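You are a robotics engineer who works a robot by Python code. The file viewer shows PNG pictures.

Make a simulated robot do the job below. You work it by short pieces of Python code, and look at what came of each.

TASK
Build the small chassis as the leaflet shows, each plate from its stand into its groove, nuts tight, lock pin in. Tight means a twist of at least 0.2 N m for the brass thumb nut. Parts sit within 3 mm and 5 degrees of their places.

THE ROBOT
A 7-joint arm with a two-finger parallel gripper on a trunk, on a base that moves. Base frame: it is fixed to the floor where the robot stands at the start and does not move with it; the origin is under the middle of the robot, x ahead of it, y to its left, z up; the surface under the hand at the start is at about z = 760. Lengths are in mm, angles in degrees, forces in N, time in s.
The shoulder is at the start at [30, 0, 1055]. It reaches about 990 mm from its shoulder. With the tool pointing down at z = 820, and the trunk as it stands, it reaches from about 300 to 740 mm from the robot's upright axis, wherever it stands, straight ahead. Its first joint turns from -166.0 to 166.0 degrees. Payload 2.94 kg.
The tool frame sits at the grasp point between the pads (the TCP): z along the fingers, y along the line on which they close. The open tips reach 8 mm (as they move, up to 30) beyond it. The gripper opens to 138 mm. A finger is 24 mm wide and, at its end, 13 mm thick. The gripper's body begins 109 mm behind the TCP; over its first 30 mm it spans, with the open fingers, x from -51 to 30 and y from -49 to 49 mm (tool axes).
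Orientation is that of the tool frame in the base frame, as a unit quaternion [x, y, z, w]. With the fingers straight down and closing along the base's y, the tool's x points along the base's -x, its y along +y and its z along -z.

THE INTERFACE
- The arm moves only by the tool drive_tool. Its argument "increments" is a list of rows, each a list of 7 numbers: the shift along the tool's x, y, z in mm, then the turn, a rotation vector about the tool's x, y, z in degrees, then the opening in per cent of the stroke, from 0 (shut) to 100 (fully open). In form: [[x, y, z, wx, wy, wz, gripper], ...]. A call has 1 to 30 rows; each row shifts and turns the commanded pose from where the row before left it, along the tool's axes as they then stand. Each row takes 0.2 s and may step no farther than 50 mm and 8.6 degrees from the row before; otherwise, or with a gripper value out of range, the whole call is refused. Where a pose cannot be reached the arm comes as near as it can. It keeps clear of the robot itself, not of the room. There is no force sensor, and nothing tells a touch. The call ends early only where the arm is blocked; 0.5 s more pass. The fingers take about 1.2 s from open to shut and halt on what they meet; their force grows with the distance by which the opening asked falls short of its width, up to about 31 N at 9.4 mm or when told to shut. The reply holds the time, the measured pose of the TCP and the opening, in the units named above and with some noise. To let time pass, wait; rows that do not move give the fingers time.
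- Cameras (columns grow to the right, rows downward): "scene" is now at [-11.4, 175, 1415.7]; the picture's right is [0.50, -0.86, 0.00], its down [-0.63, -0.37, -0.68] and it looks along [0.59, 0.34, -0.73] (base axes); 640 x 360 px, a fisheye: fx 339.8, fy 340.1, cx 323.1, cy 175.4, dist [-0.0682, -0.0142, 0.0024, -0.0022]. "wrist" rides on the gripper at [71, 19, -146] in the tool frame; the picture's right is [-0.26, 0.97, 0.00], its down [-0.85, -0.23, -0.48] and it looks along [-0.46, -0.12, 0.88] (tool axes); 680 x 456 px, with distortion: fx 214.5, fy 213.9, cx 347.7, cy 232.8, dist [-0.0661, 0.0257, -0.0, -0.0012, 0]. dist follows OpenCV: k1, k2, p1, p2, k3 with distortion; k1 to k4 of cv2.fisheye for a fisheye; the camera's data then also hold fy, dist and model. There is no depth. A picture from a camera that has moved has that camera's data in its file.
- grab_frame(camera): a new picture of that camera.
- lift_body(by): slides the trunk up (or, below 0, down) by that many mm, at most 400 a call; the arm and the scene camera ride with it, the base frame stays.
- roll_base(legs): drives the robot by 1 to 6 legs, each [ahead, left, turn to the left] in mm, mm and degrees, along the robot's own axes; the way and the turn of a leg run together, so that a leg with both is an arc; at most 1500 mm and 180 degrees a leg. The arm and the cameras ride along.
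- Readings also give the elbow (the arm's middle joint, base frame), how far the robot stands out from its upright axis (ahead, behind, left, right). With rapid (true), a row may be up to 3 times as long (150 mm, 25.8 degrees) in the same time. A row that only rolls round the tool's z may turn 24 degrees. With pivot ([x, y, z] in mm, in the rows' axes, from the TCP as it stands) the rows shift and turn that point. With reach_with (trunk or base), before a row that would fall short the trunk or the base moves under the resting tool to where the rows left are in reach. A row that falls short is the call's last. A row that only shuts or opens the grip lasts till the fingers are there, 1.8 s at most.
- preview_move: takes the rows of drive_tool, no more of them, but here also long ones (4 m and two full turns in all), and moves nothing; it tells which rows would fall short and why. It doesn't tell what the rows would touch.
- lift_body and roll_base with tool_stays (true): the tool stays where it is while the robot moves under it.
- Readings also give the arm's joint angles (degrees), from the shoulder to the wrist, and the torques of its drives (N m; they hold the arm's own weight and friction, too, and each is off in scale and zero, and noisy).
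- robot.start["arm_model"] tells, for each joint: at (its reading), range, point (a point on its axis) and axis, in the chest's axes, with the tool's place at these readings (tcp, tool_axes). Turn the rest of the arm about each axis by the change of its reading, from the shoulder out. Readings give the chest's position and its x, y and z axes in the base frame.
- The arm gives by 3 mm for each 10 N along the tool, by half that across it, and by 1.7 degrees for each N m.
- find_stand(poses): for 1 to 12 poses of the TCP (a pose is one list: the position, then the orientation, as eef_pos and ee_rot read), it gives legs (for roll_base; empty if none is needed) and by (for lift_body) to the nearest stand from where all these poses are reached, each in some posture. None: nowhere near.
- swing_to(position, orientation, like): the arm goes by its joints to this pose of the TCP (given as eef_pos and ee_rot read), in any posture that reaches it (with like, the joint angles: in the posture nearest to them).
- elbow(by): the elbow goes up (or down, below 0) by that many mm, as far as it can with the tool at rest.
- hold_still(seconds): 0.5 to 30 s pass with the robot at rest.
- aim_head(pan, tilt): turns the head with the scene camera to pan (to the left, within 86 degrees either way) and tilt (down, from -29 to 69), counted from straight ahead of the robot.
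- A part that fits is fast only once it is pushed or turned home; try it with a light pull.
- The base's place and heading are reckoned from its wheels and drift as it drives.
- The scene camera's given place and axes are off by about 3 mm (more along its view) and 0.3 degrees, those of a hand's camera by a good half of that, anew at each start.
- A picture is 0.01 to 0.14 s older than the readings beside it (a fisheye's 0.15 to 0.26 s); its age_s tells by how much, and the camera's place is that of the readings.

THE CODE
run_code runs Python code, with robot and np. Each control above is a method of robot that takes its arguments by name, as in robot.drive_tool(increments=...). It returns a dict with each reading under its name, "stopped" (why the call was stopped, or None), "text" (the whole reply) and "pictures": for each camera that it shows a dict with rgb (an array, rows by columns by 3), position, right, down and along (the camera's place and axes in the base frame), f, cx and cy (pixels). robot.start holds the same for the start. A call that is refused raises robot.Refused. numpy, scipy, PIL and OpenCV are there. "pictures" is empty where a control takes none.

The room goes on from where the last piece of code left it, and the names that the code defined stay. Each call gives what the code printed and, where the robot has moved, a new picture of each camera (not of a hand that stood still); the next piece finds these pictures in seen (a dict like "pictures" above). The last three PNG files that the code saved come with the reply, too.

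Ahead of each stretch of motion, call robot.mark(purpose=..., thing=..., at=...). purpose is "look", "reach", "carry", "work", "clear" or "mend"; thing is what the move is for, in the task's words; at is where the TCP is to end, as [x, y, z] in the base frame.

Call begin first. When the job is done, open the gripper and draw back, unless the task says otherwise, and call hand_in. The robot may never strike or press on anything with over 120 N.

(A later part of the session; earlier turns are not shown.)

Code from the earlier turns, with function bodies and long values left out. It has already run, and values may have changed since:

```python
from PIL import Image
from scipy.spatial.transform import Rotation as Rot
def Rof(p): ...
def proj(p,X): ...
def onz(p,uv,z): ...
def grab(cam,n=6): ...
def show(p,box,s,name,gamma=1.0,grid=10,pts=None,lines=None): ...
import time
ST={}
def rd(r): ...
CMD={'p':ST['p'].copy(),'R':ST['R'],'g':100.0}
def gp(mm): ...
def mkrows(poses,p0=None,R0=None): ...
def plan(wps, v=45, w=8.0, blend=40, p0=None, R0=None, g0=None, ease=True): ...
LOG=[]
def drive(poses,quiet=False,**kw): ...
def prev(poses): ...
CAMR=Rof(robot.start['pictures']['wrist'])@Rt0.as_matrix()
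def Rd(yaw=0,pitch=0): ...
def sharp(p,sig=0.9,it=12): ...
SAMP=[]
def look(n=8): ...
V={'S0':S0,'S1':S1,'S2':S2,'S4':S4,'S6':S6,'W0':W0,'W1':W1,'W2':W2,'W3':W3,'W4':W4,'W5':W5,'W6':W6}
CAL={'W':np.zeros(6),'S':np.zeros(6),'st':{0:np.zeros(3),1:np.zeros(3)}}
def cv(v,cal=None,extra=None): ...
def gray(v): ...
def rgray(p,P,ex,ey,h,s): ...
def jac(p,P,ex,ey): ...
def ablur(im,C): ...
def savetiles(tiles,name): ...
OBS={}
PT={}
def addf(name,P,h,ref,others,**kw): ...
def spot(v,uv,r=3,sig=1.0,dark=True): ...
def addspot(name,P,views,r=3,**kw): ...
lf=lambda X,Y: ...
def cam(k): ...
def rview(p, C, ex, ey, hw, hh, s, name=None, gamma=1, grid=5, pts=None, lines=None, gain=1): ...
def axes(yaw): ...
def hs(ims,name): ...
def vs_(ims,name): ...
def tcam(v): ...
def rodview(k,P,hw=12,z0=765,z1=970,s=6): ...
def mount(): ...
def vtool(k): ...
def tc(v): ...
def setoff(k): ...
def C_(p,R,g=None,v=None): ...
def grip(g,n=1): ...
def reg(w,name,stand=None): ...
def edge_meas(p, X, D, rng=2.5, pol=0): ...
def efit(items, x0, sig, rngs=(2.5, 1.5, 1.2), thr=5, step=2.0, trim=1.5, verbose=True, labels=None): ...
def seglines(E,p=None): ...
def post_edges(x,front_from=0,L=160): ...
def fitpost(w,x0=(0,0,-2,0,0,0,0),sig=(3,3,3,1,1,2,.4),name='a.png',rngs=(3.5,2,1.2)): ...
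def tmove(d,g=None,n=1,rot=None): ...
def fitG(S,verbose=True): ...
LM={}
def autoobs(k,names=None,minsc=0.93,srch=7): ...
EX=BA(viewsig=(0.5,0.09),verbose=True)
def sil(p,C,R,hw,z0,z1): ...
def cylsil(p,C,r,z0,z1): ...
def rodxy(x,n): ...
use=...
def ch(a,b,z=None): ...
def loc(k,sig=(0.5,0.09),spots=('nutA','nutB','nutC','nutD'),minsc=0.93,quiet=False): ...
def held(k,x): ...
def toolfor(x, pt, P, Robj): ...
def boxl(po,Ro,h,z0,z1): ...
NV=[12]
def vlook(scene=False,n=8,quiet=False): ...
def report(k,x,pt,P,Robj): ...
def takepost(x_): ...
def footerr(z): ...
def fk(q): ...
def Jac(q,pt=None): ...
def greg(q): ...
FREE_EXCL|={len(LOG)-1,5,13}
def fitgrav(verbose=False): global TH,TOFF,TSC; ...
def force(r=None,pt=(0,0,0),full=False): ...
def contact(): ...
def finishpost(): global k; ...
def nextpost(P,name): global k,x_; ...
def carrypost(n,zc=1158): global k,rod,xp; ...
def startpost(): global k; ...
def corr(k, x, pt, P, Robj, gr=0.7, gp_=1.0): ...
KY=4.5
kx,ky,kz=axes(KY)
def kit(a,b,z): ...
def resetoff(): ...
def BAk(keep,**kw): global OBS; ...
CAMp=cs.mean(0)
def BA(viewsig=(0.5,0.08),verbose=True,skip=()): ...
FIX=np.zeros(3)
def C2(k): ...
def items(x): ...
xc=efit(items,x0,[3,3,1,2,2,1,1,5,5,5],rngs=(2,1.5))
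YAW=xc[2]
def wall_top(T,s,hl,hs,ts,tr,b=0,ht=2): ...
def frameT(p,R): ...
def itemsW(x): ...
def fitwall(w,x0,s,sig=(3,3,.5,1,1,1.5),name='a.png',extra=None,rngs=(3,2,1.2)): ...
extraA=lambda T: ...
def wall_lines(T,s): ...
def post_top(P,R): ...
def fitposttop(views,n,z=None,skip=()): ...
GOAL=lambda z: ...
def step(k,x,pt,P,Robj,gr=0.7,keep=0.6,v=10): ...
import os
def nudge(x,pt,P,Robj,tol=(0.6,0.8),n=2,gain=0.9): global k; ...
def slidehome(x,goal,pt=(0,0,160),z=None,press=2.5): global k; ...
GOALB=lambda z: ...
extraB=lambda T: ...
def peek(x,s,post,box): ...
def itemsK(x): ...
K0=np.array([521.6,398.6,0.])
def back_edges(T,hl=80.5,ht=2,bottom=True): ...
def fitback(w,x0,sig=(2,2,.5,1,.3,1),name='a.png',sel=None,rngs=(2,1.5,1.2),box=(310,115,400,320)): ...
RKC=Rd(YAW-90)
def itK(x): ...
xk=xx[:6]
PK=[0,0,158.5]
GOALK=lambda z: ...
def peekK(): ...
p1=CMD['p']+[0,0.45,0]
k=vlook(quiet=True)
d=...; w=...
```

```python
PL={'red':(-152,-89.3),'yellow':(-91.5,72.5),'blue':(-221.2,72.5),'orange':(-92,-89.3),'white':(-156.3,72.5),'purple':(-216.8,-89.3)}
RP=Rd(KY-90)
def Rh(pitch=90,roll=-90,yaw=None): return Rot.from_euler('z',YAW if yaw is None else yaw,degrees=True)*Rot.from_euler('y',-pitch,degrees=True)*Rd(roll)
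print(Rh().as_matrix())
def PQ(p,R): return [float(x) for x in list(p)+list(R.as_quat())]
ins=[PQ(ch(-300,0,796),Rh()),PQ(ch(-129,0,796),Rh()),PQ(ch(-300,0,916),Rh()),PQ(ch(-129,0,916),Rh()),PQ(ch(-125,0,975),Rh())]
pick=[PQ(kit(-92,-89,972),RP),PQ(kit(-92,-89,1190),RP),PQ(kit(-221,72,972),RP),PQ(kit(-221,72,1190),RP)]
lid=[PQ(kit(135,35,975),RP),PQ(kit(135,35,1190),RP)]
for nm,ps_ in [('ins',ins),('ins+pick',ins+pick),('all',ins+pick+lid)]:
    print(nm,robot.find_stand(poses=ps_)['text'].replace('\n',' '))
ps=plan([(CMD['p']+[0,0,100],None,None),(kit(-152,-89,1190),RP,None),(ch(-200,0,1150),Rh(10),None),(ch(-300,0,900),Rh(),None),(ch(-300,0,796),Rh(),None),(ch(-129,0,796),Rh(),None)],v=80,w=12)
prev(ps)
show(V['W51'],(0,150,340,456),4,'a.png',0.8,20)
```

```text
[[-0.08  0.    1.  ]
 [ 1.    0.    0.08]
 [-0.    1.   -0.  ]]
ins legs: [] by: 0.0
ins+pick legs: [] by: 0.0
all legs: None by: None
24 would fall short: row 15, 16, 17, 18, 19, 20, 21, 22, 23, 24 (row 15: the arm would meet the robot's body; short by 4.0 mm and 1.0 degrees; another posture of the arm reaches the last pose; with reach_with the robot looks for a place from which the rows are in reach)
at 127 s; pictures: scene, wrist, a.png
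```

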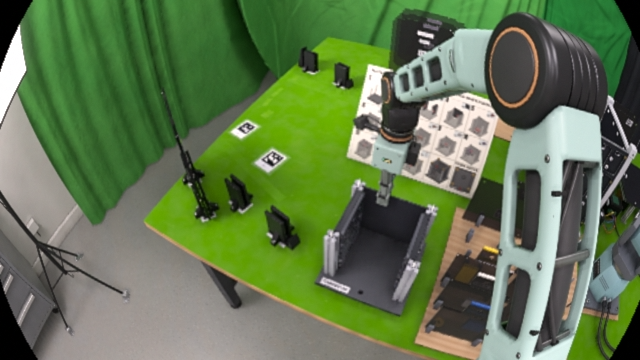

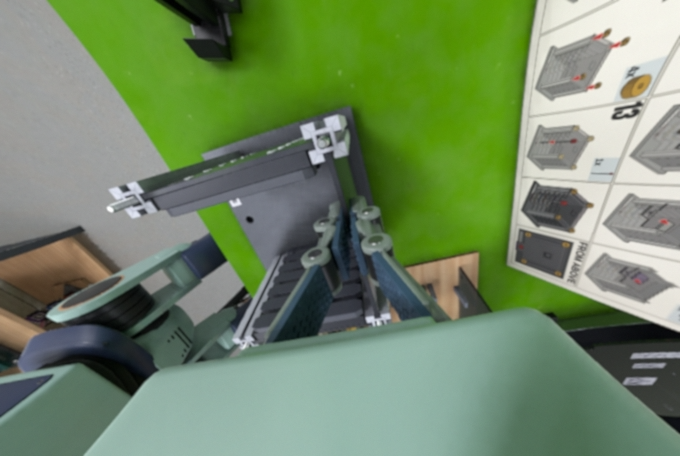

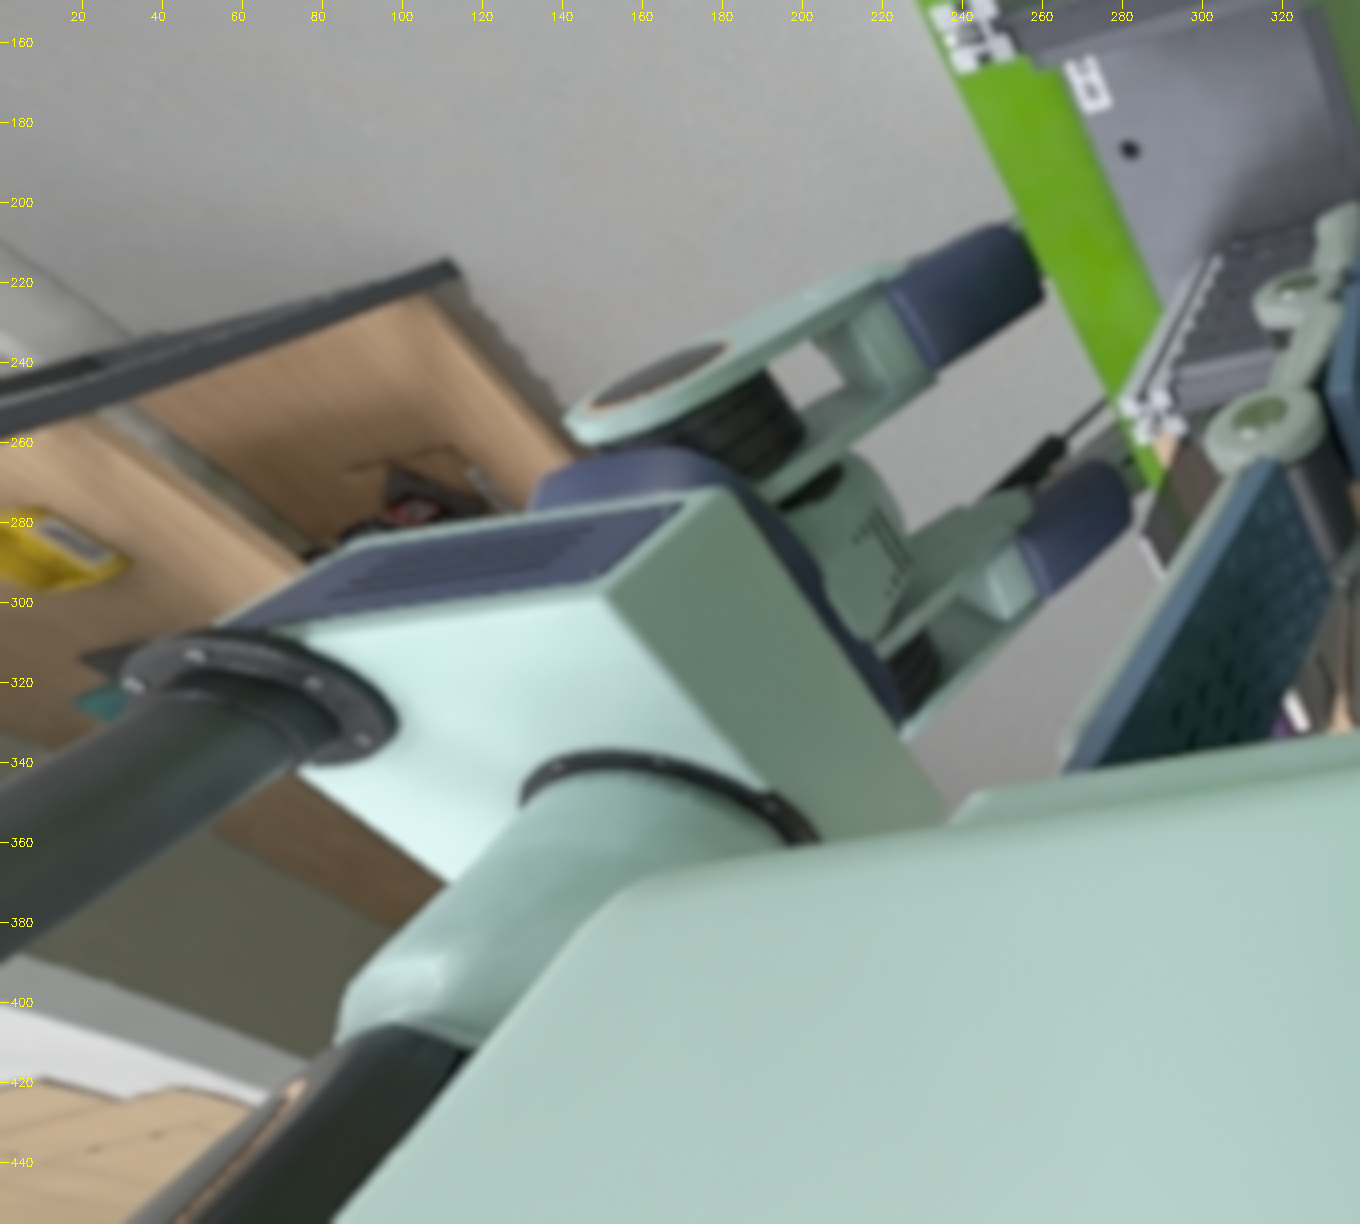

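```python
GZ=[796.4+24*i for i in range(6)]
def cyc(name,z):
    a,b=PL[name]
    return [(kit(a,b,1030),RP,None),(kit(a,b,972),RP,None),(kit(a,b,1185),RP,None),(ch(-265,-50,1100),Rh(58),None),(ch(-305,0,z+45),Rh(),None),(ch(-300,0,z),Rh(),None),(ch(-129,0,z),Rh(),None)]
def prevat(base,wps,dz=0,yaw=0,n=30):
    B0=np.array([1.2,446.4,0]); Z=Rot.from_euler('z',-yaw,degrees=True)
    w2=[(CMD['p']+[0,0,100],None,None)]+[(Z.apply(np.asarray(p)-np.r_[base,dz])+B0,Z*R,None) for p,R,_ in wps]
    ps=plan(w2,v=40,w=8,ease=False,blend=10); ps=[ps[int(round(i))] for i in np.linspace(0,len(ps)-1,min(n,len(ps)))]
    try: return robot.preview_move(increments=mkrows(ps))['text']
    except robot.Refused as ex: return 'REFUSED '+str(ex)
for base in [(-60,330),(-100,330),(-150,300),(-150,360),(-200,350),(-40,280),(-100,250)]:
    print(base); print('  ',prevat(base,cyc('red',GZ[0]))); print('  ',prevat(base,cyc('yellow',GZ[5])))
```

```text
(-60, 330)
   would fall short: row 19, 20, 21, 22, 23, 24, 25, 26, 27, 28, 29, 30 (row 19: the arm would meet the robot's body; short by 10.0 mm and 1.0 degrees; another posture of the arm reaches the last pose; with reach_with the robot looks for a place from which the rows are in reach)
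   would fall short: row 19, 20, 21, 22, 23, 24, 25, 26, 27, 28, 29, 30 (row 19: the arm would meet the robot's body; short by 27.0 mm and 4.0 degrees; another posture of the arm reaches the last pose; with reach_with the robot looks for a place from which the rows are in reach)
(-100, 330)
   would fall short: row 20, 21, 22, 23, 24, 25, 26, 27, 28, 29, 30 (row 20: the arm would meet the robot's body; short by 33.0 mm and 5.0 degrees; another posture of the arm reaches the last pose; with reach_with the robot looks for a place from which the rows are in reach)
   would fall short: row 19, 20, 21, 22, 23, 24, 25, 26, 27, 28, 29, 30 (row 19: the arm would meet the robot's body; short by 20.0 mm and 3.0 degrees; another posture of the arm reaches the last pose; with reach_with the robot looks for a place from which the rows are in reach)
(-150, 300)
   would fall short: row 19, 20, 21, 22, 23, 24, 25, 26, 27, 28, 29, 30 (row 19: the arm would meet the robot's body; short by 21.0 mm and 3.0 degrees; another posture of the arm reaches the last pose; with reach_with the robot looks for a place from which the rows are in reach)
   would fall short: row 19, 20, 21, 22, 23, 24, 25, 26, 27, 28, 29, 30 (row 19: the arm can't take that pose from this posture; short by 31.0 mm and 5.0 degrees; another posture of the arm reaches the last pose; with reach_with the robot looks for a place from which the rows are in reach)
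(-150, 360)
   would fall short: row 20, 21, 22, 23, 24, 25, 26, 27, 28, 29, 30 (row 20: the arm would meet the robot's body; short by 19.0 mm and 3.0 degrees; another posture of the arm reaches the last pose; with reach_with the robot looks for a place from which the rows are in reach)
   would fall short: row 20, 21, 22, 23, 24, 25, 26, 27, 28, 29, 30 (row 20: the arm would meet the robot's body; short by 42.0 mm and 7.0 degrees; another posture of the arm reaches the last pose; with reach_with the robot looks for a place from which the rows are in reach)
(-200, 350)
   would fall short: row 20, 21, 22, 23, 24, 25, 26, 27, 28, 29, 30 (row 20: the arm would meet the robot's body; short by 48.0 mm and 6.0 degrees; another posture of the arm reaches the last pose; with reach_with the robot looks for a place from which the rows are in reach)
   would fall short: row 20, 21, 22, 23, 24, 25, 26, 27, 28, 29, 30 (row 20: joint 7 at its end (1 is at the shoulder); short by 49.0 mm and 9.0 degrees; another posture of the arm reaches the last pose; with reach_with the robot looks for a place from which the rows are in reach)
(-40, 280)
   would fall short: row 19, 20, 21, 22, 23, 24, 25, 26, 27, 28, 29, 30 (row 19: the arm would meet the robot's body; short by 30.0 mm and 4.0 degrees; another posture of the arm reaches the last pose; with reach_with the robot looks for a place from which the rows are in reach)
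   would fall short: row 17, 18, 19, 20, 21, 22, 23, 24, 25, 26, 27, 28, 29, 30 (row 17: the arm would meet the robot's body; short by 20.0 mm and 3.0 degrees; another posture of the arm reaches the last pose; with reach_with the robot looks for a place from which the rows are in reach)
(-100, 250)
   would fall short: row 18, 19, 20, 21, 22, 23, 24, 25, 26, 27, 28, 29, 30 (row 18: the arm would meet the robot's body; short by 17.0 mm and 3.0 degrees; another posture of the arm reaches the last pose; with reach_with the robot looks for a place from which the rows are in reach)
   would fall short: row 17, 18, 19, 20, 21, 22, 23, 24, 25, 26, 27, 28, 29, 30 (row 17: the arm would meet the robot's body; short by 4.0 mm and 1.0 degrees; another posture of the arm reaches the last pose; with reach_with the robot looks for a place from which the rows are in reach)
at 127 s; pictures: scene, wrist
```

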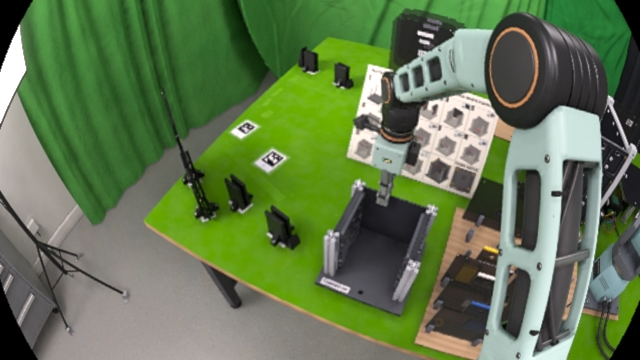

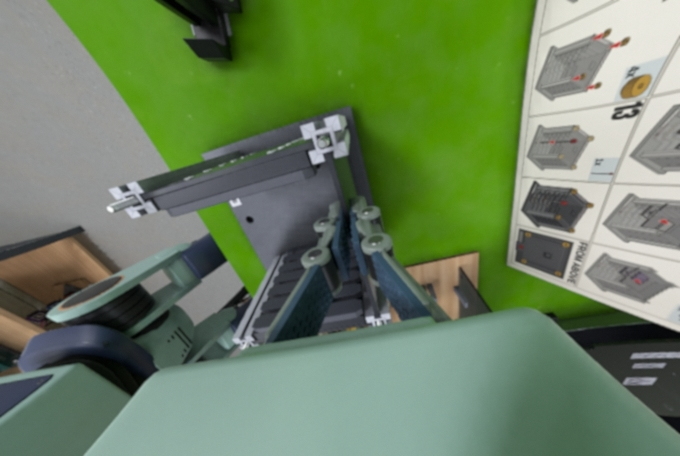

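```python
def cyc(name,z,roll):
    a,b=PL[name]; RP=Rd(KY+roll)
    return [(kit(a,b,1030),RP,None),(kit(a,b,972),RP,None),(kit(a,b,1185),RP,None),(ch(-265,-50,1090),Rh(58,roll),None),(ch(-305,0,z+45),Rh(90,roll),None),(ch(-300,0,z),Rh(90,roll),None),(ch(-129,0,z),Rh(90,roll),None)]
import re
def short(t):
    if 'every row' in t: return 'OK'
    m=re.search(r'\(row (\d+): (.*?); short by ([\d.]+)',t); return m.groups() if m else t[:120]
t0=time.time()
for roll in [90,-90]:
  for base in [(-60,330),(-130,300),(-150,380)]:
    for yaw in [0,30,50]:
        print(roll,base,yaw,short(prevat(base,cyc('red',GZ[0],roll),yaw=yaw)),short(prevat(base,cyc('yellow',GZ[5],roll),yaw=yaw)))
print(time.time()-t0)
```

```text
90 (-60, 330) 0 ('13', 'joint 6, 7 at its end (1 is at the shoulder)', '25.0') ('11', 'joint 6, 7 at its end (1 is at the shoulder)', '4.0')
90 (-60, 330) 30 ('22', 'joint 4 at its end (1 is at the shoulder)', '80.0') OK
90 (-60, 330) 50 ('21', 'joint 4 at its end (1 is at the shoulder)', '41.0') OK
90 (-130, 300) 0 ('11', 'joint 6, 7 at its end (1 is at the shoulder)', '7.0') ('11', 'joint 7 at its end (1 is at the shoulder)', '12.0')
90 (-130, 300) 30 OK OK
90 (-130, 300) 50 OK OK
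90 (-150, 380) 0 ('12', 'joint 6, 7 at its end (1 is at the shoulder)', '8.0') ('11', 'joint 7 at its end (1 is at the shoulder)', '7.0')
90 (-150, 380) 30 ('22', 'joint 4 at its end (1 is at the shoulder)', '49.0') ('23', 'joint 4 at its end (1 is at the shoulder)', '9.0')
90 (-150, 380) 50 ('22', 'joint 4 at its end (1 is at the shoulder)', '50.0') ('23', 'joint 4 at its end (1 is at the shoulder)', '9.0')
-90 (-60, 330) 0 ('20', "the arm would meet the robot's body", '36.0') ('19', "the arm would meet the robot's body", '9.0')
-90 (-60, 330) 30 ('21', 'joint 4 at its end (1 is at the shoulder)', '80.0') ('21', "the arm would meet the robot's body", '17.0')
-90 (-60, 330) 50 ('21', 'joint 4 at its end (1 is at the shoulder)', '41.0') ('24', "the arm would meet the robot's body", '56.0')
-90 (-130, 300) 0 ('19', "the arm would meet the robot's body", '31.0') ('18', "the arm would meet the robot's body", '9.0')
-90 (-130, 300) 30 ('22', "the arm would meet the robot's body", '19.0') ('22', "the arm would meet the robot's body", '30.0')
-90 (-130, 300) 50 ('24', "the arm would meet the robot's body", '18.0') ('25', "the arm would meet the robot's body", '48.0')
-90 (-150, 380) 0 ('20', 'joint 4 at its end (1 is at the shoulder)', '38.0') ('20', "the arm would meet the robot's body", '20.0')
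-90 (-150, 380) 30 ('21', 'joint 4 at its end (1 is at the shoulder)', '8.0') ('22', 'joint 4 at its end (1 is at the shoulder)', '7.0')
-90 (-150, 380) 50 ('22', 'joint 4 at its end (1 is at the shoulder)', '50.0') ('23', 'joint 4 at its end (1 is at the shoulder)', '9.0')
31.7421612739563
at 127 s; pictures: scene, wrist
```

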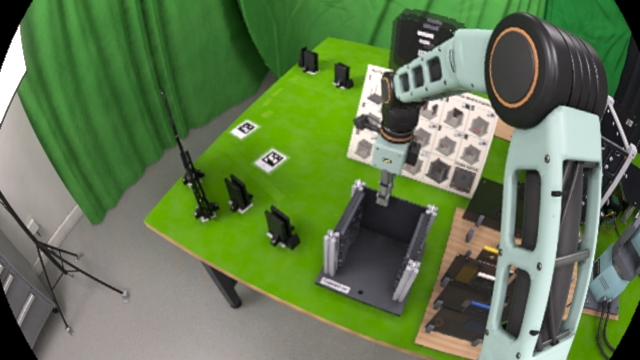

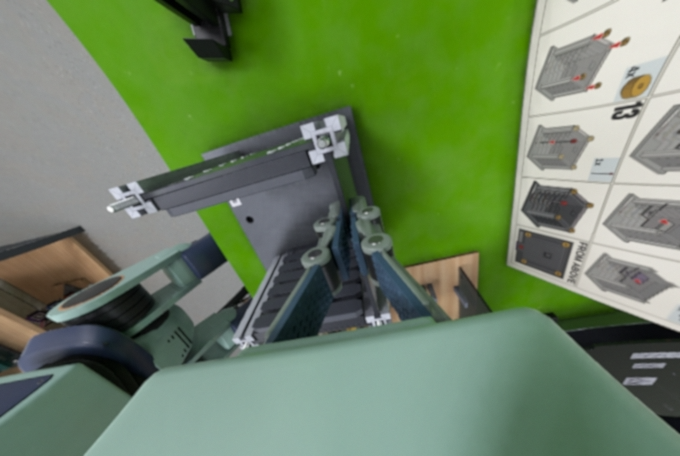

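```python
RP=Rd(KY+90); RH=Rh(90,90)
def wr(W,R): return np.asarray(W,float)+R.apply([0,0,272])
def carry_wps(a,b,z):
    return [(kit(a,b,1185),RP,None),(wr([185,665,1330],Rh(48,90)),Rh(48,90),None),(ch(-235,0,1050),Rh(86,90),None),(ch(-305,0,max(z+40,930)),RH,None),(ch(-303,0,z),RH,None)]
def cyc(name,z):
    a,b=PL[name]
    return [(kit(a,b,1030),RP,None),(kit(a,b,972),RP,None)]+carry_wps(a,b,z)+[(ch(-129,0,z),RH,None)]
def prevat(base,wps,dz=0,yaw=0,n=30):
    B0=np.array([1.2,446.4,0]); Z=Rot.from_euler('z',-yaw,degrees=True)
    w2=[(Z.apply(np.asarray(p)-np.r_[base,dz])+B0,Z*R,None) for p,R,_ in wps]
    ps=plan(w2[1:],v=40,w=8,ease=False,blend=40,p0=w2[0][0],R0=w2[0][1]); ps=[ps[int(round(i))] for i in np.linspace(0,len(ps)-1,min(n-3,len(ps)))]
    pre=[(CMD['p']+[0,0,100],CMD['R'],0.),((CMD['p']+w2[0][0])/2+[40,0,50],Rd(-20),0.),(w2[0][0],w2[0][1],0.)]
    try: return robot.preview_move(increments=mkrows(pre+ps))['text']
    except robot.Refused as ex: return 'REFUSED '+str(ex)
for base in [(0,330),(0,280),(-30,310),(-130,300)]:
    for yaw in [35,50,65]:
        print(base,yaw,[short(prevat(base,cyc(n,z),yaw=yaw)) for n,z in [('red',GZ[0]),('blue',GZ[2]),('purple',GZ[5])]])
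```

```text
(0, 330) 35 ['OK', 'OK', 'OK']
(0, 330) 50 ['OK', 'OK', 'OK']
(0, 330) 65 ['OK', 'OK', 'OK']
(0, 280) 35 ['OK', 'OK', 'OK']
(0, 280) 50 ['OK', 'OK', 'OK']
(0, 280) 65 ['OK', 'OK', 'OK']
(-30, 310) 35 ['OK', 'OK', 'OK']
(-30, 310) 50 ['OK', 'OK', 'OK']
(-30, 310) 65 ['OK', 'OK', 'OK']
(-130, 300) 35 ['OK', 'OK', 'OK']
(-130, 300) 50 ['OK', 'OK', 'OK']
(-130, 300) 65 ['OK', 'OK', 'OK']
at 127 s; pictures: scene, wrist
```

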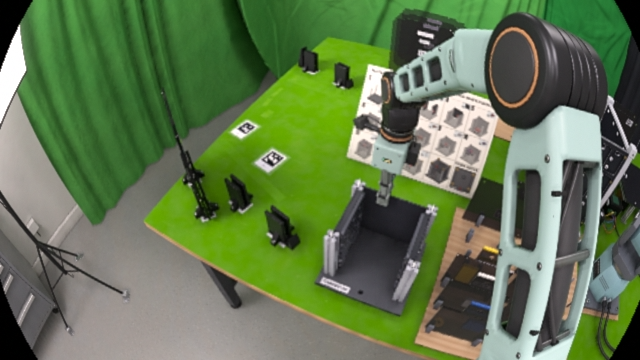

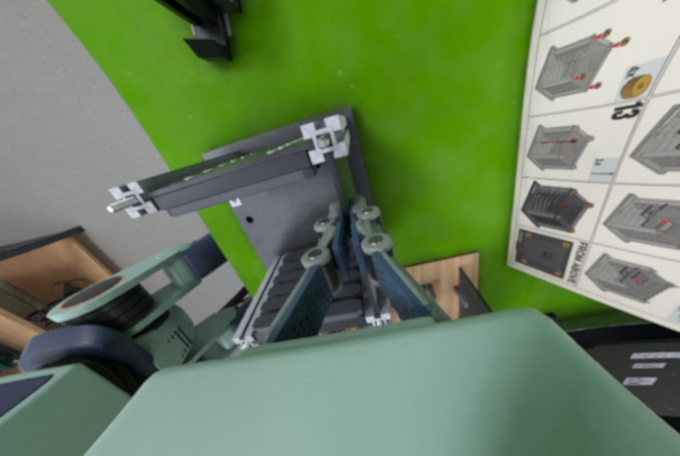

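```python
lidw=[(kit(135,35,1040),RP,None),(kit(135,35,975),RP,None),(kit(135,35,1030),RP,None),(kit(0,60,1190),RP,None),(wr([185,665,1330],Rh(48,90)),Rh(48,90),None),(ch(-135,0,1020),RH,None),(ch(-125,0,940),RH,None)]
nutw=[(np.array([401,108,900.]),Rd(0),None),(np.array([401,108,805.]),Rd(0),None),(np.array([401,108,1020.]),Rd(0),None),(ch(75,88,1020),Rd(40),None),(ch(75,88,972),Rd(40),None)]
pinw=[(np.array([645,165,1030.]),Rd(0),None),(np.array([645,165,975.]),Rd(0),None),(np.array([645,165,1040.]),Rd(0),None),(ch(-98,0,1200),Rd(40),None),(ch(-98,0,975),Rd(40),None)]
for base,yaw in [((0,330),50),((15,330),50),((-15,330),50)]:
    print(base,[short(prevat(base,w_,yaw=yaw)) for w_ in (lidw,nutw,pinw)])
print(ST['r']['robot x, y, heading'],ST['r']['stands out'])
for uv in [(356,348),(350,346),(362,349)]: print(onz(cam('S0'),uv,0))
show(V['S0'],(330,290,400,360),10,'a.png',0.7,10)
```

```text
(0, 330) ['OK', 'OK', 'OK']
(15, 330) ['OK', 'OK', 'OK']
(-15, 330) ['OK', 'OK', 'OK']
[1.2, 446.6, -0.3] [528.0, 283.0, 395.0, 283.0]
[337.1  217.12   0.  ]
[333.5  243.93   0.  ]
[344.64 192.43   0.  ]
at 127 s; pictures: scene, wrist, a.png
```

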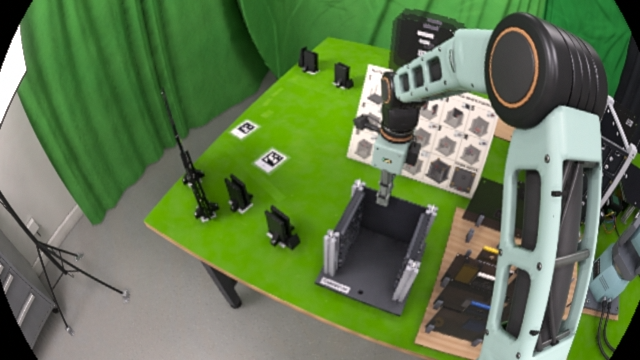

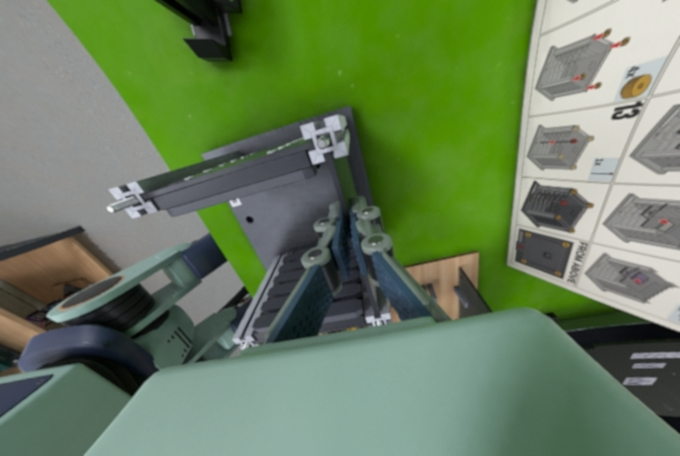

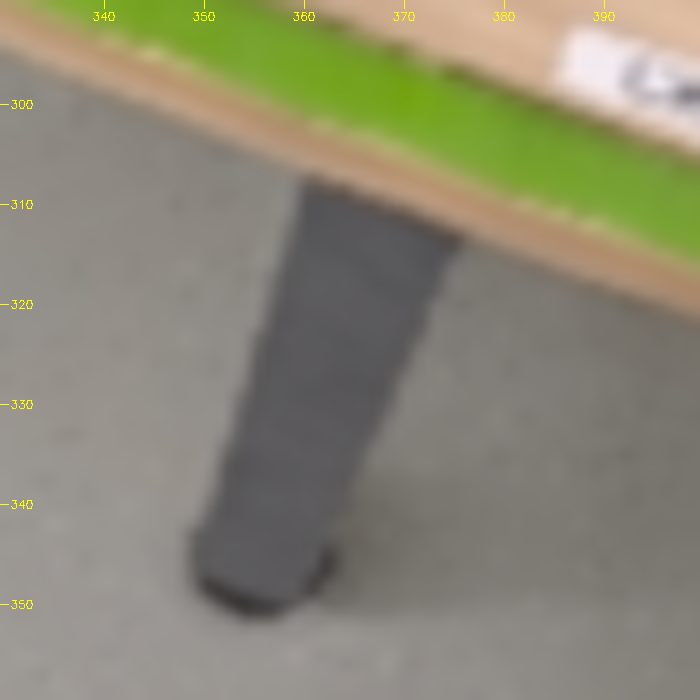

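```python
robot.mark(purpose='clear',thing='back wall',at=[CMD['p'][0],CMD['p'][1],1020])
drive([(CMD['p']+[0,0,3],CMD['R'],gp(12)),(CMD['p']+[0,0,5],CMD['R'],gp(22))],quiet=True); contact()
OFF0=np.array([-0.5,-1.2,0.]); resetoff()
tR=kit(*PL['red'],972)
robot.mark(purpose='reach',thing='red plate',at=tR.tolist())
p0=CMD['p'].copy()
drive(plan([(p0+[0,0,95],None,gp(22),35),C_((p0+tR)/2*[1,1,0]+[0,0,1060],Rd(KY),gp(22)),C_(tR+[0,0,75],RP,gp(22))],v=45,w=8.3,blend=[25,15]))
k=vlook(scene=True)
r=robot.roll_base(legs=[[-61,-104,50.3]],tool_stays=True); print(r['text']); rd(r)
r2=robot.aim_head(pan=-25,tilt=50); print(r2['text']); rd(r2)
```

```text
t 133.1 p [ 378.3  297.8 1046.2] dp [ 0.73 -1.05 -0.8 ] dR [-0.01 -0.09 -0.08] gap 21.9 q [37.2, 7.7, 15.1, 120.5, -2.5, 52.2, -115.3] tq [0.38, -10.99, -0.28, -6.81, 0.07, 0.06, -0.06] chest [1.0, 447.5, 1155.3]
cam-tcp [ 377.34  297.32 1046.45] d [-0.24 -1.53 -0.55] dR [ 0.1  -0.15  0.07]
loc W56 [ 0.08  0.14  0.03  0.03 -0.03  0.04] {'tag0': [-0.0, 0.0]}
vis tool [ 377.54  297.56 1046.53] off [-0.04 -1.29 -0.47] [ 0.13 -0.18  0.11]
t: 140.7
eef_pos: [377.5, 305.2, 1046.4]
ee_rot: [0.739, -0.674, 0.0, -0.002]
finger_gap: 21.9
joint angles: [54.7, 6.7, -4.3, 121.4, 0.8, 51.8, -103.8]
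joint torques: [0.25, -10.17, -0.55, -6.85, -0.01, -0.01, -0.09]
elbow: [84.7, 345.9, 1508.8]
trunk travel left (down, up): [-375.0, 79.0]
robot x, y, heading: [-11.1, 329.4, 51.0]
stands out: [283.0, 283.0, 289.0, 374.0]
chest position: [-10.2, 332.1, 1153.9]
chest axes: [[0.629, 0.7774, 0.0001], [-0.7774, 0.629, 0.0001], [0.0, -0.0001, 1.0]]
head pan, tilt: [30.3, 47.2]
t: 142.3
eef_pos: [377.5, 305.4, 1046.4]
ee_rot: [0.739, -0.674, 0.0, -0.002]
finger_gap: 21.9
joint angles: [54.7, 6.7, -4.3, 121.4, 0.8, 51.8, -103.8]
joint torques: [0.07, -10.61, -0.46, -6.72, -0.02, -0.01, -0.05]
elbow: [84.7, 345.9, 1508.8]
trunk travel left (down, up): [-375.0, 79.0]
robot x, y, heading: [-11.1, 329.4, 51.0]
stands out: [283.0, 283.0, 283.0, 374.0]
chest position: [-10.2, 332.2, 1153.9]
chest axes: [[0.629, 0.7774, 0.0], [-0.7774, 0.629, 0.0], [0.0, 0.0, 1.0]]
head pan, tilt: [-25.0, 50.1]
at 142 s; pictures: scene, wrist
```

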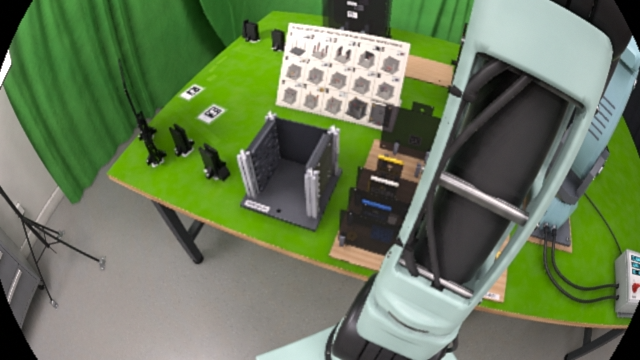

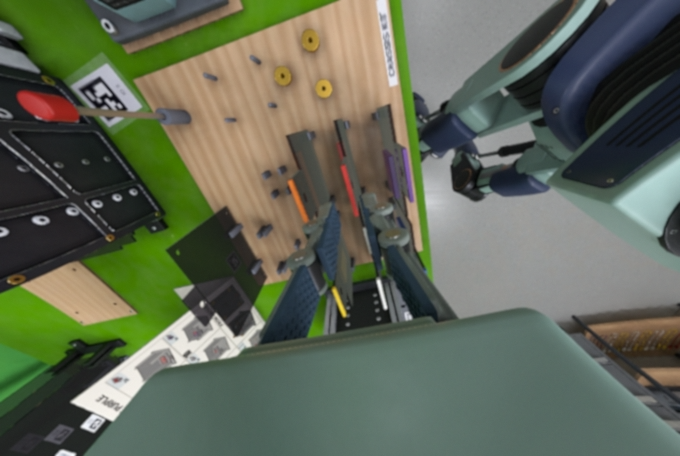

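```python
STAND=2; CAL['st'][2]=np.zeros(3)
CMD['p']=ST['p'].copy(); CMD['R']=ST['R']
reg(look(12),'W57'); reg(grab('scene',10),'S57'); NV[0]=58
LM['kitlab']=(45,'W6',{})
for kk in ['W56','W57']:
    print(kk,autoobs(kk,srch=16,minsc=0.9))
    for n in ['nutA','nutB','nutC']: OBS[n][kk]=spot(V[kk],proj(cv(V[kk]),PT[n]),6)
print(autoobs('S57',srch=20,minsc=0.9))
keep2=['S0','S1','S2','S6','W0','W1','W2','W3','W4','W5','W6','W9','W10','W14','W15','W16','W21','W26','W31','W41','W51','W55','W56','W57','S57']
BAk(keep2,verbose=True)
print({kk:EX[kk].round(2).tolist() for kk in ['W56','W57','S57']})
```

```text
cam-tcp [ 376.52  304.39 1047.27] d [-0.98 -1.01  0.87] dR [0.08 0.1  0.15]
W56 {'tag0': 0.93, 'lab1': 0.9}
W57 {'tag0': 0.92, 'kitlab': 0.9}
{'tag1': 0.96, 'tag2': 0.96, 'hole': 0.99, 'lab1': 0.98, 'L11': 0.99, 'L12': 0.99, 'L14': 0.99, 'L3': 0.96, 'L8': 0.99, 'L5': 0.97, 'L10': 0.99, 'L9': 0.99}
W [-0.27  1.91 -1.22  0.09  0.12  0.06] +- [0.17 0.62 0.94 0.03 0.03 0.04]
S [ 1.77 -0.49 -0.46  0.09 -0.01 -0.33] +- [0.74 1.12 0.9  0.06 0.06 0.06]
{1: array([0., 0., 0.]), 0: array([-0.32, -5.02,  0.19]), 2: array([ 2.81, -8.42, -1.03])}
outliers [('W9', 'L5', [0.0, 0.5])]
{'tag0': [772.5, 109.5, 764.3], 'tag1': [576.3, 1140.4, 763.4], 'tag2': [658.9, 1324.8, 763.3], 'hole': [303.9, 702.1, 778.4], 'lab1': [294.9, 734.9, 778.6], 'nutA': [396.4, 173.4, 784.0], 'nutB': [456.8, 143.5, 784.4], 'nutC': [401.4, 108.5, 783.8], 'P1': [486.4, 180.2, 930.4], 'P2': [490.6, 108.7, 930.1], 'P3': [565.9, 186.4, 930.7], 'kitlab': [285.3, 136.8, 769.9], 'L11': [723.1, 895.2, 806.7], 'L12': [730.2, 814.8, 808.4], 'L14': [744.4, 656.6, 811.8], 'L15': [751.6, 575.5, 813.1], 'L3': [825.0, 742.5, 963.3], 'L8': [780.5, 738.1, 885.2], 'L5': [834.0, 583.3, 957.2], 'nutD': [311.0, 500.6, 784.6], 'L5t':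 [854.5, 558.8, 989.5], 'L10': [790.2, 579.3, 880.8], 'Ltit': [867.6, 580.5, 1015.3], 'L9': [787.7, 661.4, 886.8]}
{'W56': [-0.32, -0.0, 0.99, 0.05, -0.02, 0.06], 'W57': [0.14, 0.12, 0.29, 0.01, -0.04, -0.06], 'S57': [-0.14, -0.14, 0.11, -0.01, 0.02, 0.02]}
at 142 s; pictures: none, as the robot has not moved
```

```python
FIX[:]=0; FIX[1]=18.0-mount()[0][1]; print(mount()[0])
cams={kk:C2(kk) for kk in use}; ZB=PT['hole'][2]
x0=xc.copy(); x0[:2]+=[0.7,-0.3]
xc=efit(items,x0,[3,3,1,2,2,1,1,5,5,5],rngs=(2,1.5),verbose=False); print(xc)
CH=np.r_[xc[:2],ZB]; YAW=xc[2]; RC=Rot.from_euler('z',YAW,degrees=True); cx_,cy_,cz_=axes(YAW); print('hole in chassis',RC.inv().apply(PT['hole']-CH))
K0=K0+[0.5,0,0]; RH=Rh(90,90); GZ=[ZB+17.5+24*i for i in range(6)]
def tomap(p,R):
    s=CAL['st'][STAND]; Z=Rot.from_euler('z',s[2],degrees=True); C=np.array([400,450,0.]); return Z.apply(p-C)+C+np.r_[s[:2],0],Z*R
def frommap(p):
    s=CAL['st'][STAND]; Z=Rot.from_euler('z',s[2],degrees=True); C=np.array([400,450,0.]); return (Z.inv().apply(np.asarray(p,float)-C-np.r_[s[:2],0])+C).round(1).tolist()
def rd(r):
    ST['r']=r; ST['p'],ST['R']=tomap(np.array(r['eef_pos'],float),Rot.from_quat(r['ee_rot'])); ST['gap']=r['finger_gap']; return r
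def look(n=8):
    w=grab('wrist',n); w['ep']=ST['p'].copy(); w['eR']=ST['R']; w['gap']=ST['gap']; w['cmd']=(CMD['p'].copy(),CMD['R']); w['q']=ST['r']['joint angles']
    R=Rot.from_matrix(Rof(w).T@CAMR); w['tp'],w['tR']=tomap(w['position']-R.apply(CAMp),R); SAMP.append(w); return w
def mark(purpose,thing,at): robot.mark(purpose=purpose,thing=thing,at=frommap(at))
def force(r=None,pt=(0,0,0),full=False,quiet=False):
    r=r or ST['r']; q=r['joint angles']; d=np.array(r['joint torques'])-(greg(q)@TH*TSC+TOFF); sg=np.array([.35,.45,.28,.22,.07,.09,.05]); J=Jac(q,pt)
    A=np.vstack([-J.T/sg[:,None],np.diag([1/50]*3+[1/(3 if full else .15)]*3)]); w=np.linalg.lstsq(A,np.r_[d/sg,np.zeros(6)],rcond=None)[0]
    M=RC.inv().as_matrix()@np.array(r['chest axes']).T; w=np.r_[M@w[:3],M@w[3:]]
    if not quiet: print('force on tool (chassis axes)',w[:3].round(1),'moment',w[3:].round(2),'dtq',d.round(2))
    return w
p,R=vtool('W57'); CMD['p']=p.copy(); CMD['R']=Rot.from_rotvec([0,0,0],degrees=True)*R; V['W57']['cmd']=(p.copy(),R); G0=len(SAMP)-1
OFF0=np.zeros(3); OFFR0=Rot.identity(); resetoff(); rd(ST['r']); print(p,(R*RP.inv()).as_rotvec(degrees=True),tR)
# free-air samples without a load, for the gravity model
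for i,l in enumerate(LOG):
    if l[3]['finger_gap']<23 and l[2]==0: FREE_EXCL.add(i)
fitgrav()
k='W57'; c=sharp(cam(k),.9,10)
a_=rview(c,kit(*PL['red'],966),ky,-kx,85,25,8,None,0.7,10); b_=rview(sharp(cam('W56'),.9,10),kit(*PL['red'],966),ky,-kx,85,25,8,None,0.7,10); vs_([a_,b_],'a.png')
```

```text
[  69.95   18.   -148.64]
[401.43 710.15   4.32  74.81  88.     3.78   0.13 117.96  97.02 110.33]
hole in chassis [-97.82  -0.63   0.  ]
[ 377.26  296.56 1047.58] [ 0.25 -0.11 -0.17] [377.07 297.65 972.  ]
at 142 s; pictures: a.png
```

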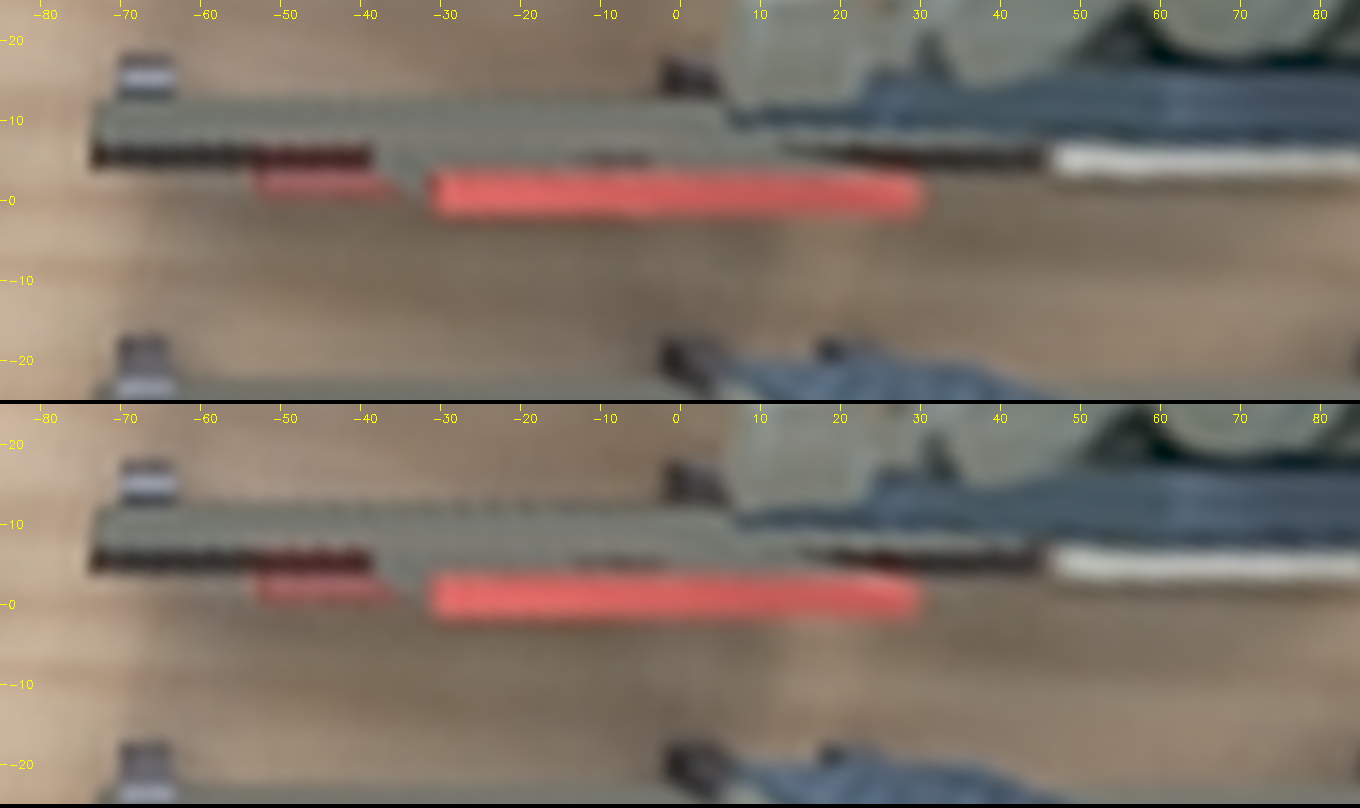

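```python
tR=kit(-153.6,-89.5,972)
mark('reach','red plate',tR)
drive(plan([C_(tR+[0,0,30],RP,gp(18)),C_(tR,RP,gp(14),16)],v=26,blend=4)+[C_(tR,RP,0.0)]); contact()
k=vlook(); 
for n in ['nutA','nutB','nutC']:
    uv=proj(cam(k),PT[n])
    if uv[1]>8: OBS[n][k]=spot(V[k],uv,3)
loc(k); setoff(k); force()
show(sharp(V[k],.9,10),(300,95,420,300),7,'a.png',0.6,10)
```

```text
t 144.1 p [377.52 296.91 970.8 ] dp [ 1.52 -0.41 -1.2 ] dR [-0.41  0.07 -0.1 ] gap 4.5 q [54.5, 14.8, -4.5, 126.1, 1.2, 39.1, -104.1] tq [-0.49, -11.71, -0.36, -6.31, 0.03, -0.04, -0.01] chest [-10.2, 332.1, 1153.9]
loc W58 [ 0.11 -0.14 -0.02 -0.03 -0.02 -0.05] {'L15': [-0.0, -0.0]}
vis tool [375.8  296.04 972.51] off [-0.19 -1.28  0.51] [-0.24  0.09 -0.23]
loc W58 [ 0.69 -0.06 -0.42 -0.05 -0.06  0.01] {'nutA': [-0.1, -0.0], 'nutB': [0.0, -0.0], 'nutC': [0.0, 1.4], 'L15': [0.0, -0.0]}
vis tool [376.42 296.06 972.08] off [ 0.43 -1.26  0.08] [-0.26  0.05 -0.17]
force on tool (chassis axes) [-1.  -0.6 -1.2] moment [ 0.03 -0.15  0.02] dtq [-0.58  0.3   0.24 -0.84  0.1  -0.01  0.03]
at 144 s; pictures: scene, wrist, a.png
```

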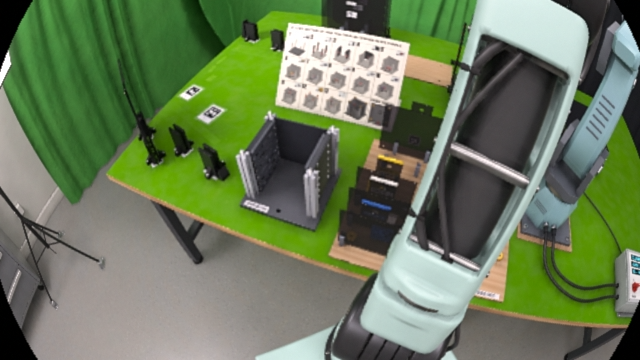

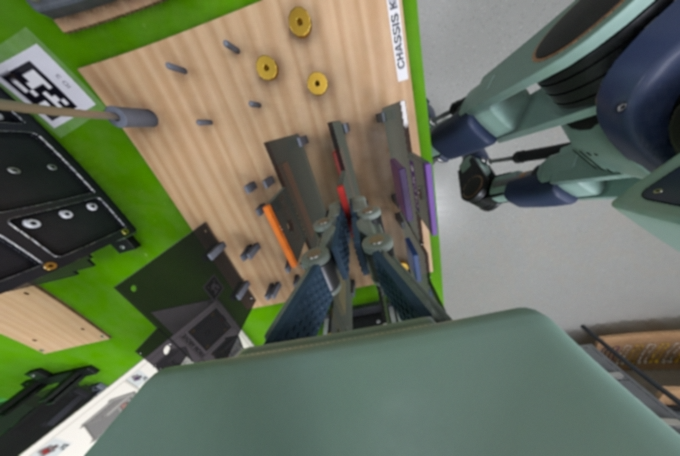

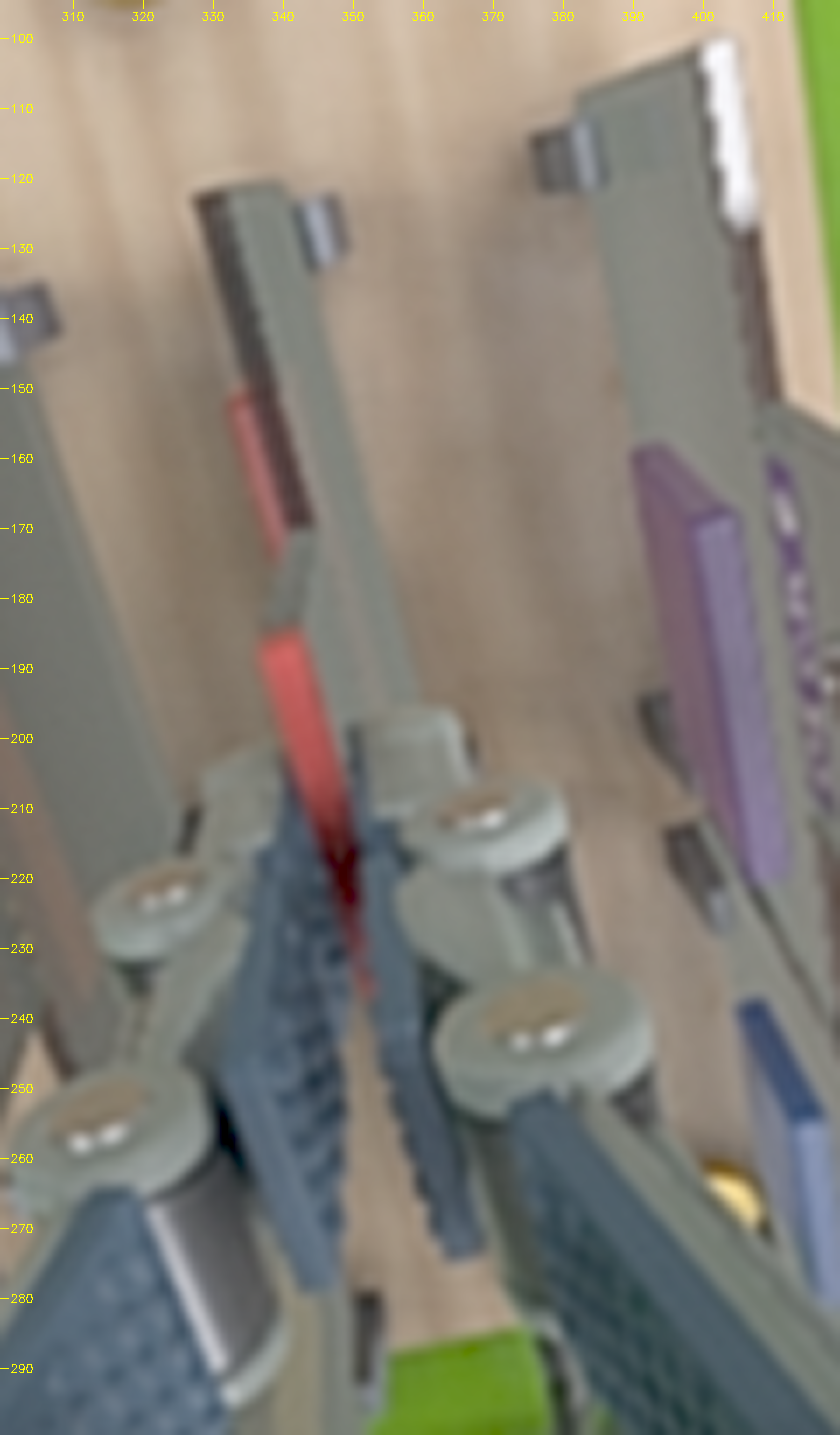

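```python
OBS['nutC'].pop(k); loc(k,quiet=True)
cw={kk:C2(kk) for kk in ['W0','W1','W58','W57','W43','W5','W26','W41']}
def itP(x):
    # purple plate, frame as the tool's at RP: x toward -ky, y toward -kx, z down
    T=frameT(x[:3],Rd(KY+90+x[3])*Rot.from_euler('x',x[4],degrees=True)); hw,zs,L,ht=x[5],x[6],x[2]-770.0,2.0
    D={'sideR':(T(hw,ht,zs+3),T(hw,ht,L-40)),'sideRb':(T(hw,-ht,zs+3),T(hw,-ht,L-40)),'sideL':(T(-hw,ht,zs+3),T(-hw,ht,L-50)),'bot':(T(-45,ht,L),T(45,ht,L)),'botb':(T(20,-ht,L),T(55,-ht,L)),
       'shR':(T(34,-ht,zs),T(hw-2,-ht,zs)),'shRf':(T(34,ht,zs),T(hw-2,ht,zs)),'lipb':(T(-27,-2.2,0),T(27,-2.2,0)),'lipf':(T(-27,2.2,0),T(27,2.2,0)),'lipR':(T(30,-2,0),T(30,2,0)),'lipL':(T(-30,-2,0),T(-30,2,0))}
    sel={'W0':['sideR','sideL','bot','shR','lipb','lipR','lipL'],'W1':['sideR','sideL','bot','shR','lipb','lipR','lipL'],'W58':['sideRb','botb','shRf','lipf','lipR','lipL'],'W57':['sideRb','botb','shRf','lipf','lipR']}
    return [(cw[kk],)+D[n] for kk,ns in sel.items() for n in ns]
p0_=kit(*PL['purple'],966)
xP=efit(itP,[p0_[0],p0_[1],966,0,0.6,73.5,48],[2,2,2,1,1,2,3],rngs=(2.5,1.5,1.2),trim=1.0)
show(sharp(V['W0'],.9,8),(280,125,425,220),8,'a.png',0.6,10,lines=seglines(itP(xP),cw['W0']))
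show(sharp(V['W58'],.9,8),(370,90,450,250),7,'b.png',0.6,10,lines=seglines(itP(xP),cw['W58']))
```

```text
fit [312.46 292.31 967.39  -0.36  -1.37  73.97  55.94] +- [0.05 0.09 0.17 0.07 0.04 0.1  0.31]
  edge res [-0.3, 0.1, -0.0, -0.1, 0.0, 0.2, -0.1, -0.3, 0.1, -0.1, -0.2, 0.0, -0.5, -0.4, -0.2, -0.1, -0.2, 0.3, -0.1, 0.2, -0.1, 0.3, 0.0, -0.1, -0.4]
at 144 s; pictures: a.png, b.png
```

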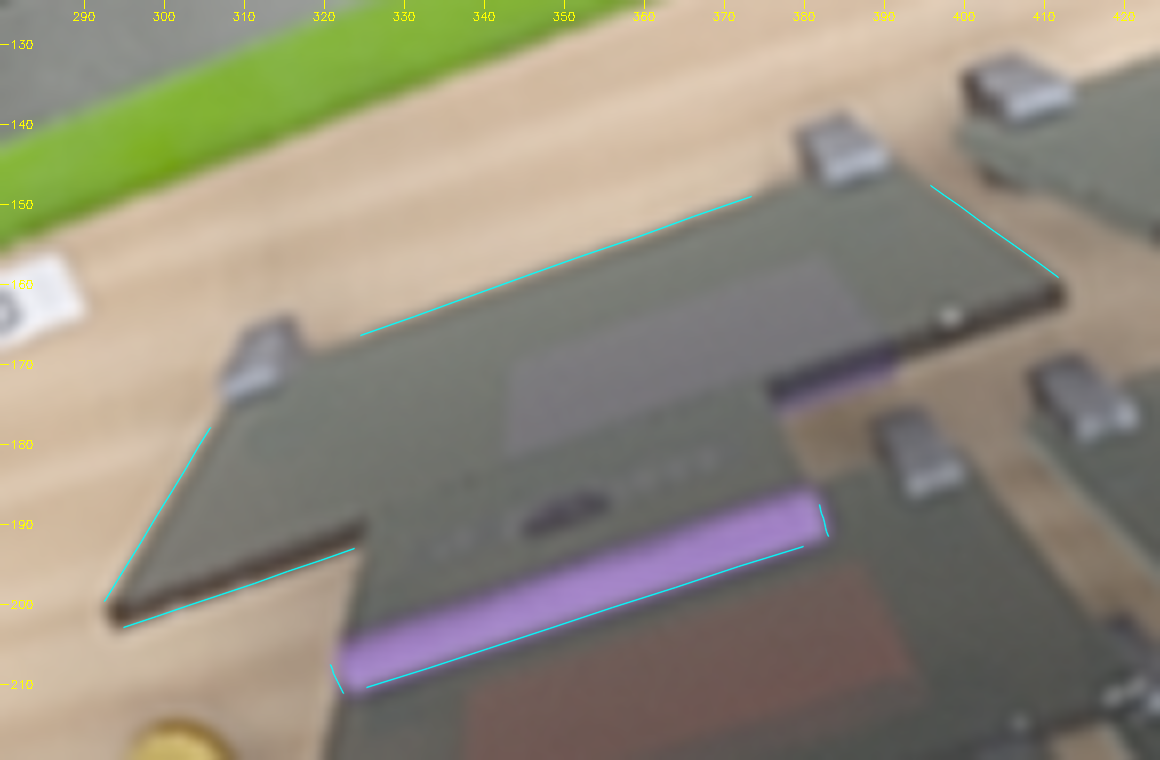

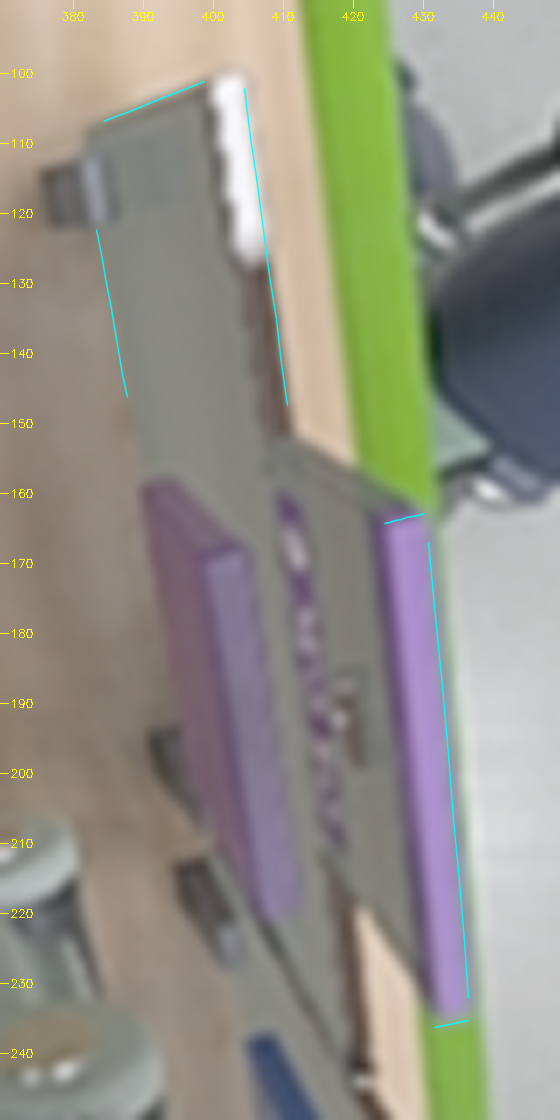

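```python
for kk in ['W48','W43','W44','W52','W53','W54','W40']: loc(kk,quiet=True)
vs_([rview(sharp(cam(kk),.9,10),ch(0,88,937.6),cx_,cy_,95,25,8,None,0.6,5) for kk in ['W55','W51','W48']]+[rview(sharp(cam(kk),.9,10),ch(0,-88,937.6),cx_,cy_,95,25,8,None,0.6,5) for kk in ['W48']],'a.png')
def fitside(views,s,sel=None):
    cs=[C2(v) for v in views]
    def it(x):
        T=frameT(ch(x[0],x[1],x[2]),Rd(YAW+x[3])); E=wall_top(T,s,67.3,60.9,13.2,20.2); return [(c,)+E[i] for c in cs for i in (sel or [0,1,2,4,6])]
    x=efit(it,[0,88*s,937.6,0],[1.5,2,.5,1],rngs=(2,1.5,1.2),trim=1.0); return x
fitside(['W55','W51'],1); fitside(['W48'],1); fitside(['W48'],-1);
```

```text
fit [ -0.31  87.39 936.73  -0.24] +- [0.09 0.06 0.14 0.09]
  edge res [-0.1, 0.2, -0.1, 0.1, -0.0, -0.2, -0.1, -0.6, 1.1, -1.0]
fit [  0.35  88.71 937.16  -0.21] +- [0.07 0.2  0.21 0.09]
  edge res [0.2, -0.4, 0.1, 0.0, -0.1]
fit [  1.15 -86.66 937.7   -0.1 ] +- [0.13 0.09 0.46 0.12]
  edge res [0.1, -0.1, 0.0, 0.0, None]
at 144 s; pictures: a.png
```

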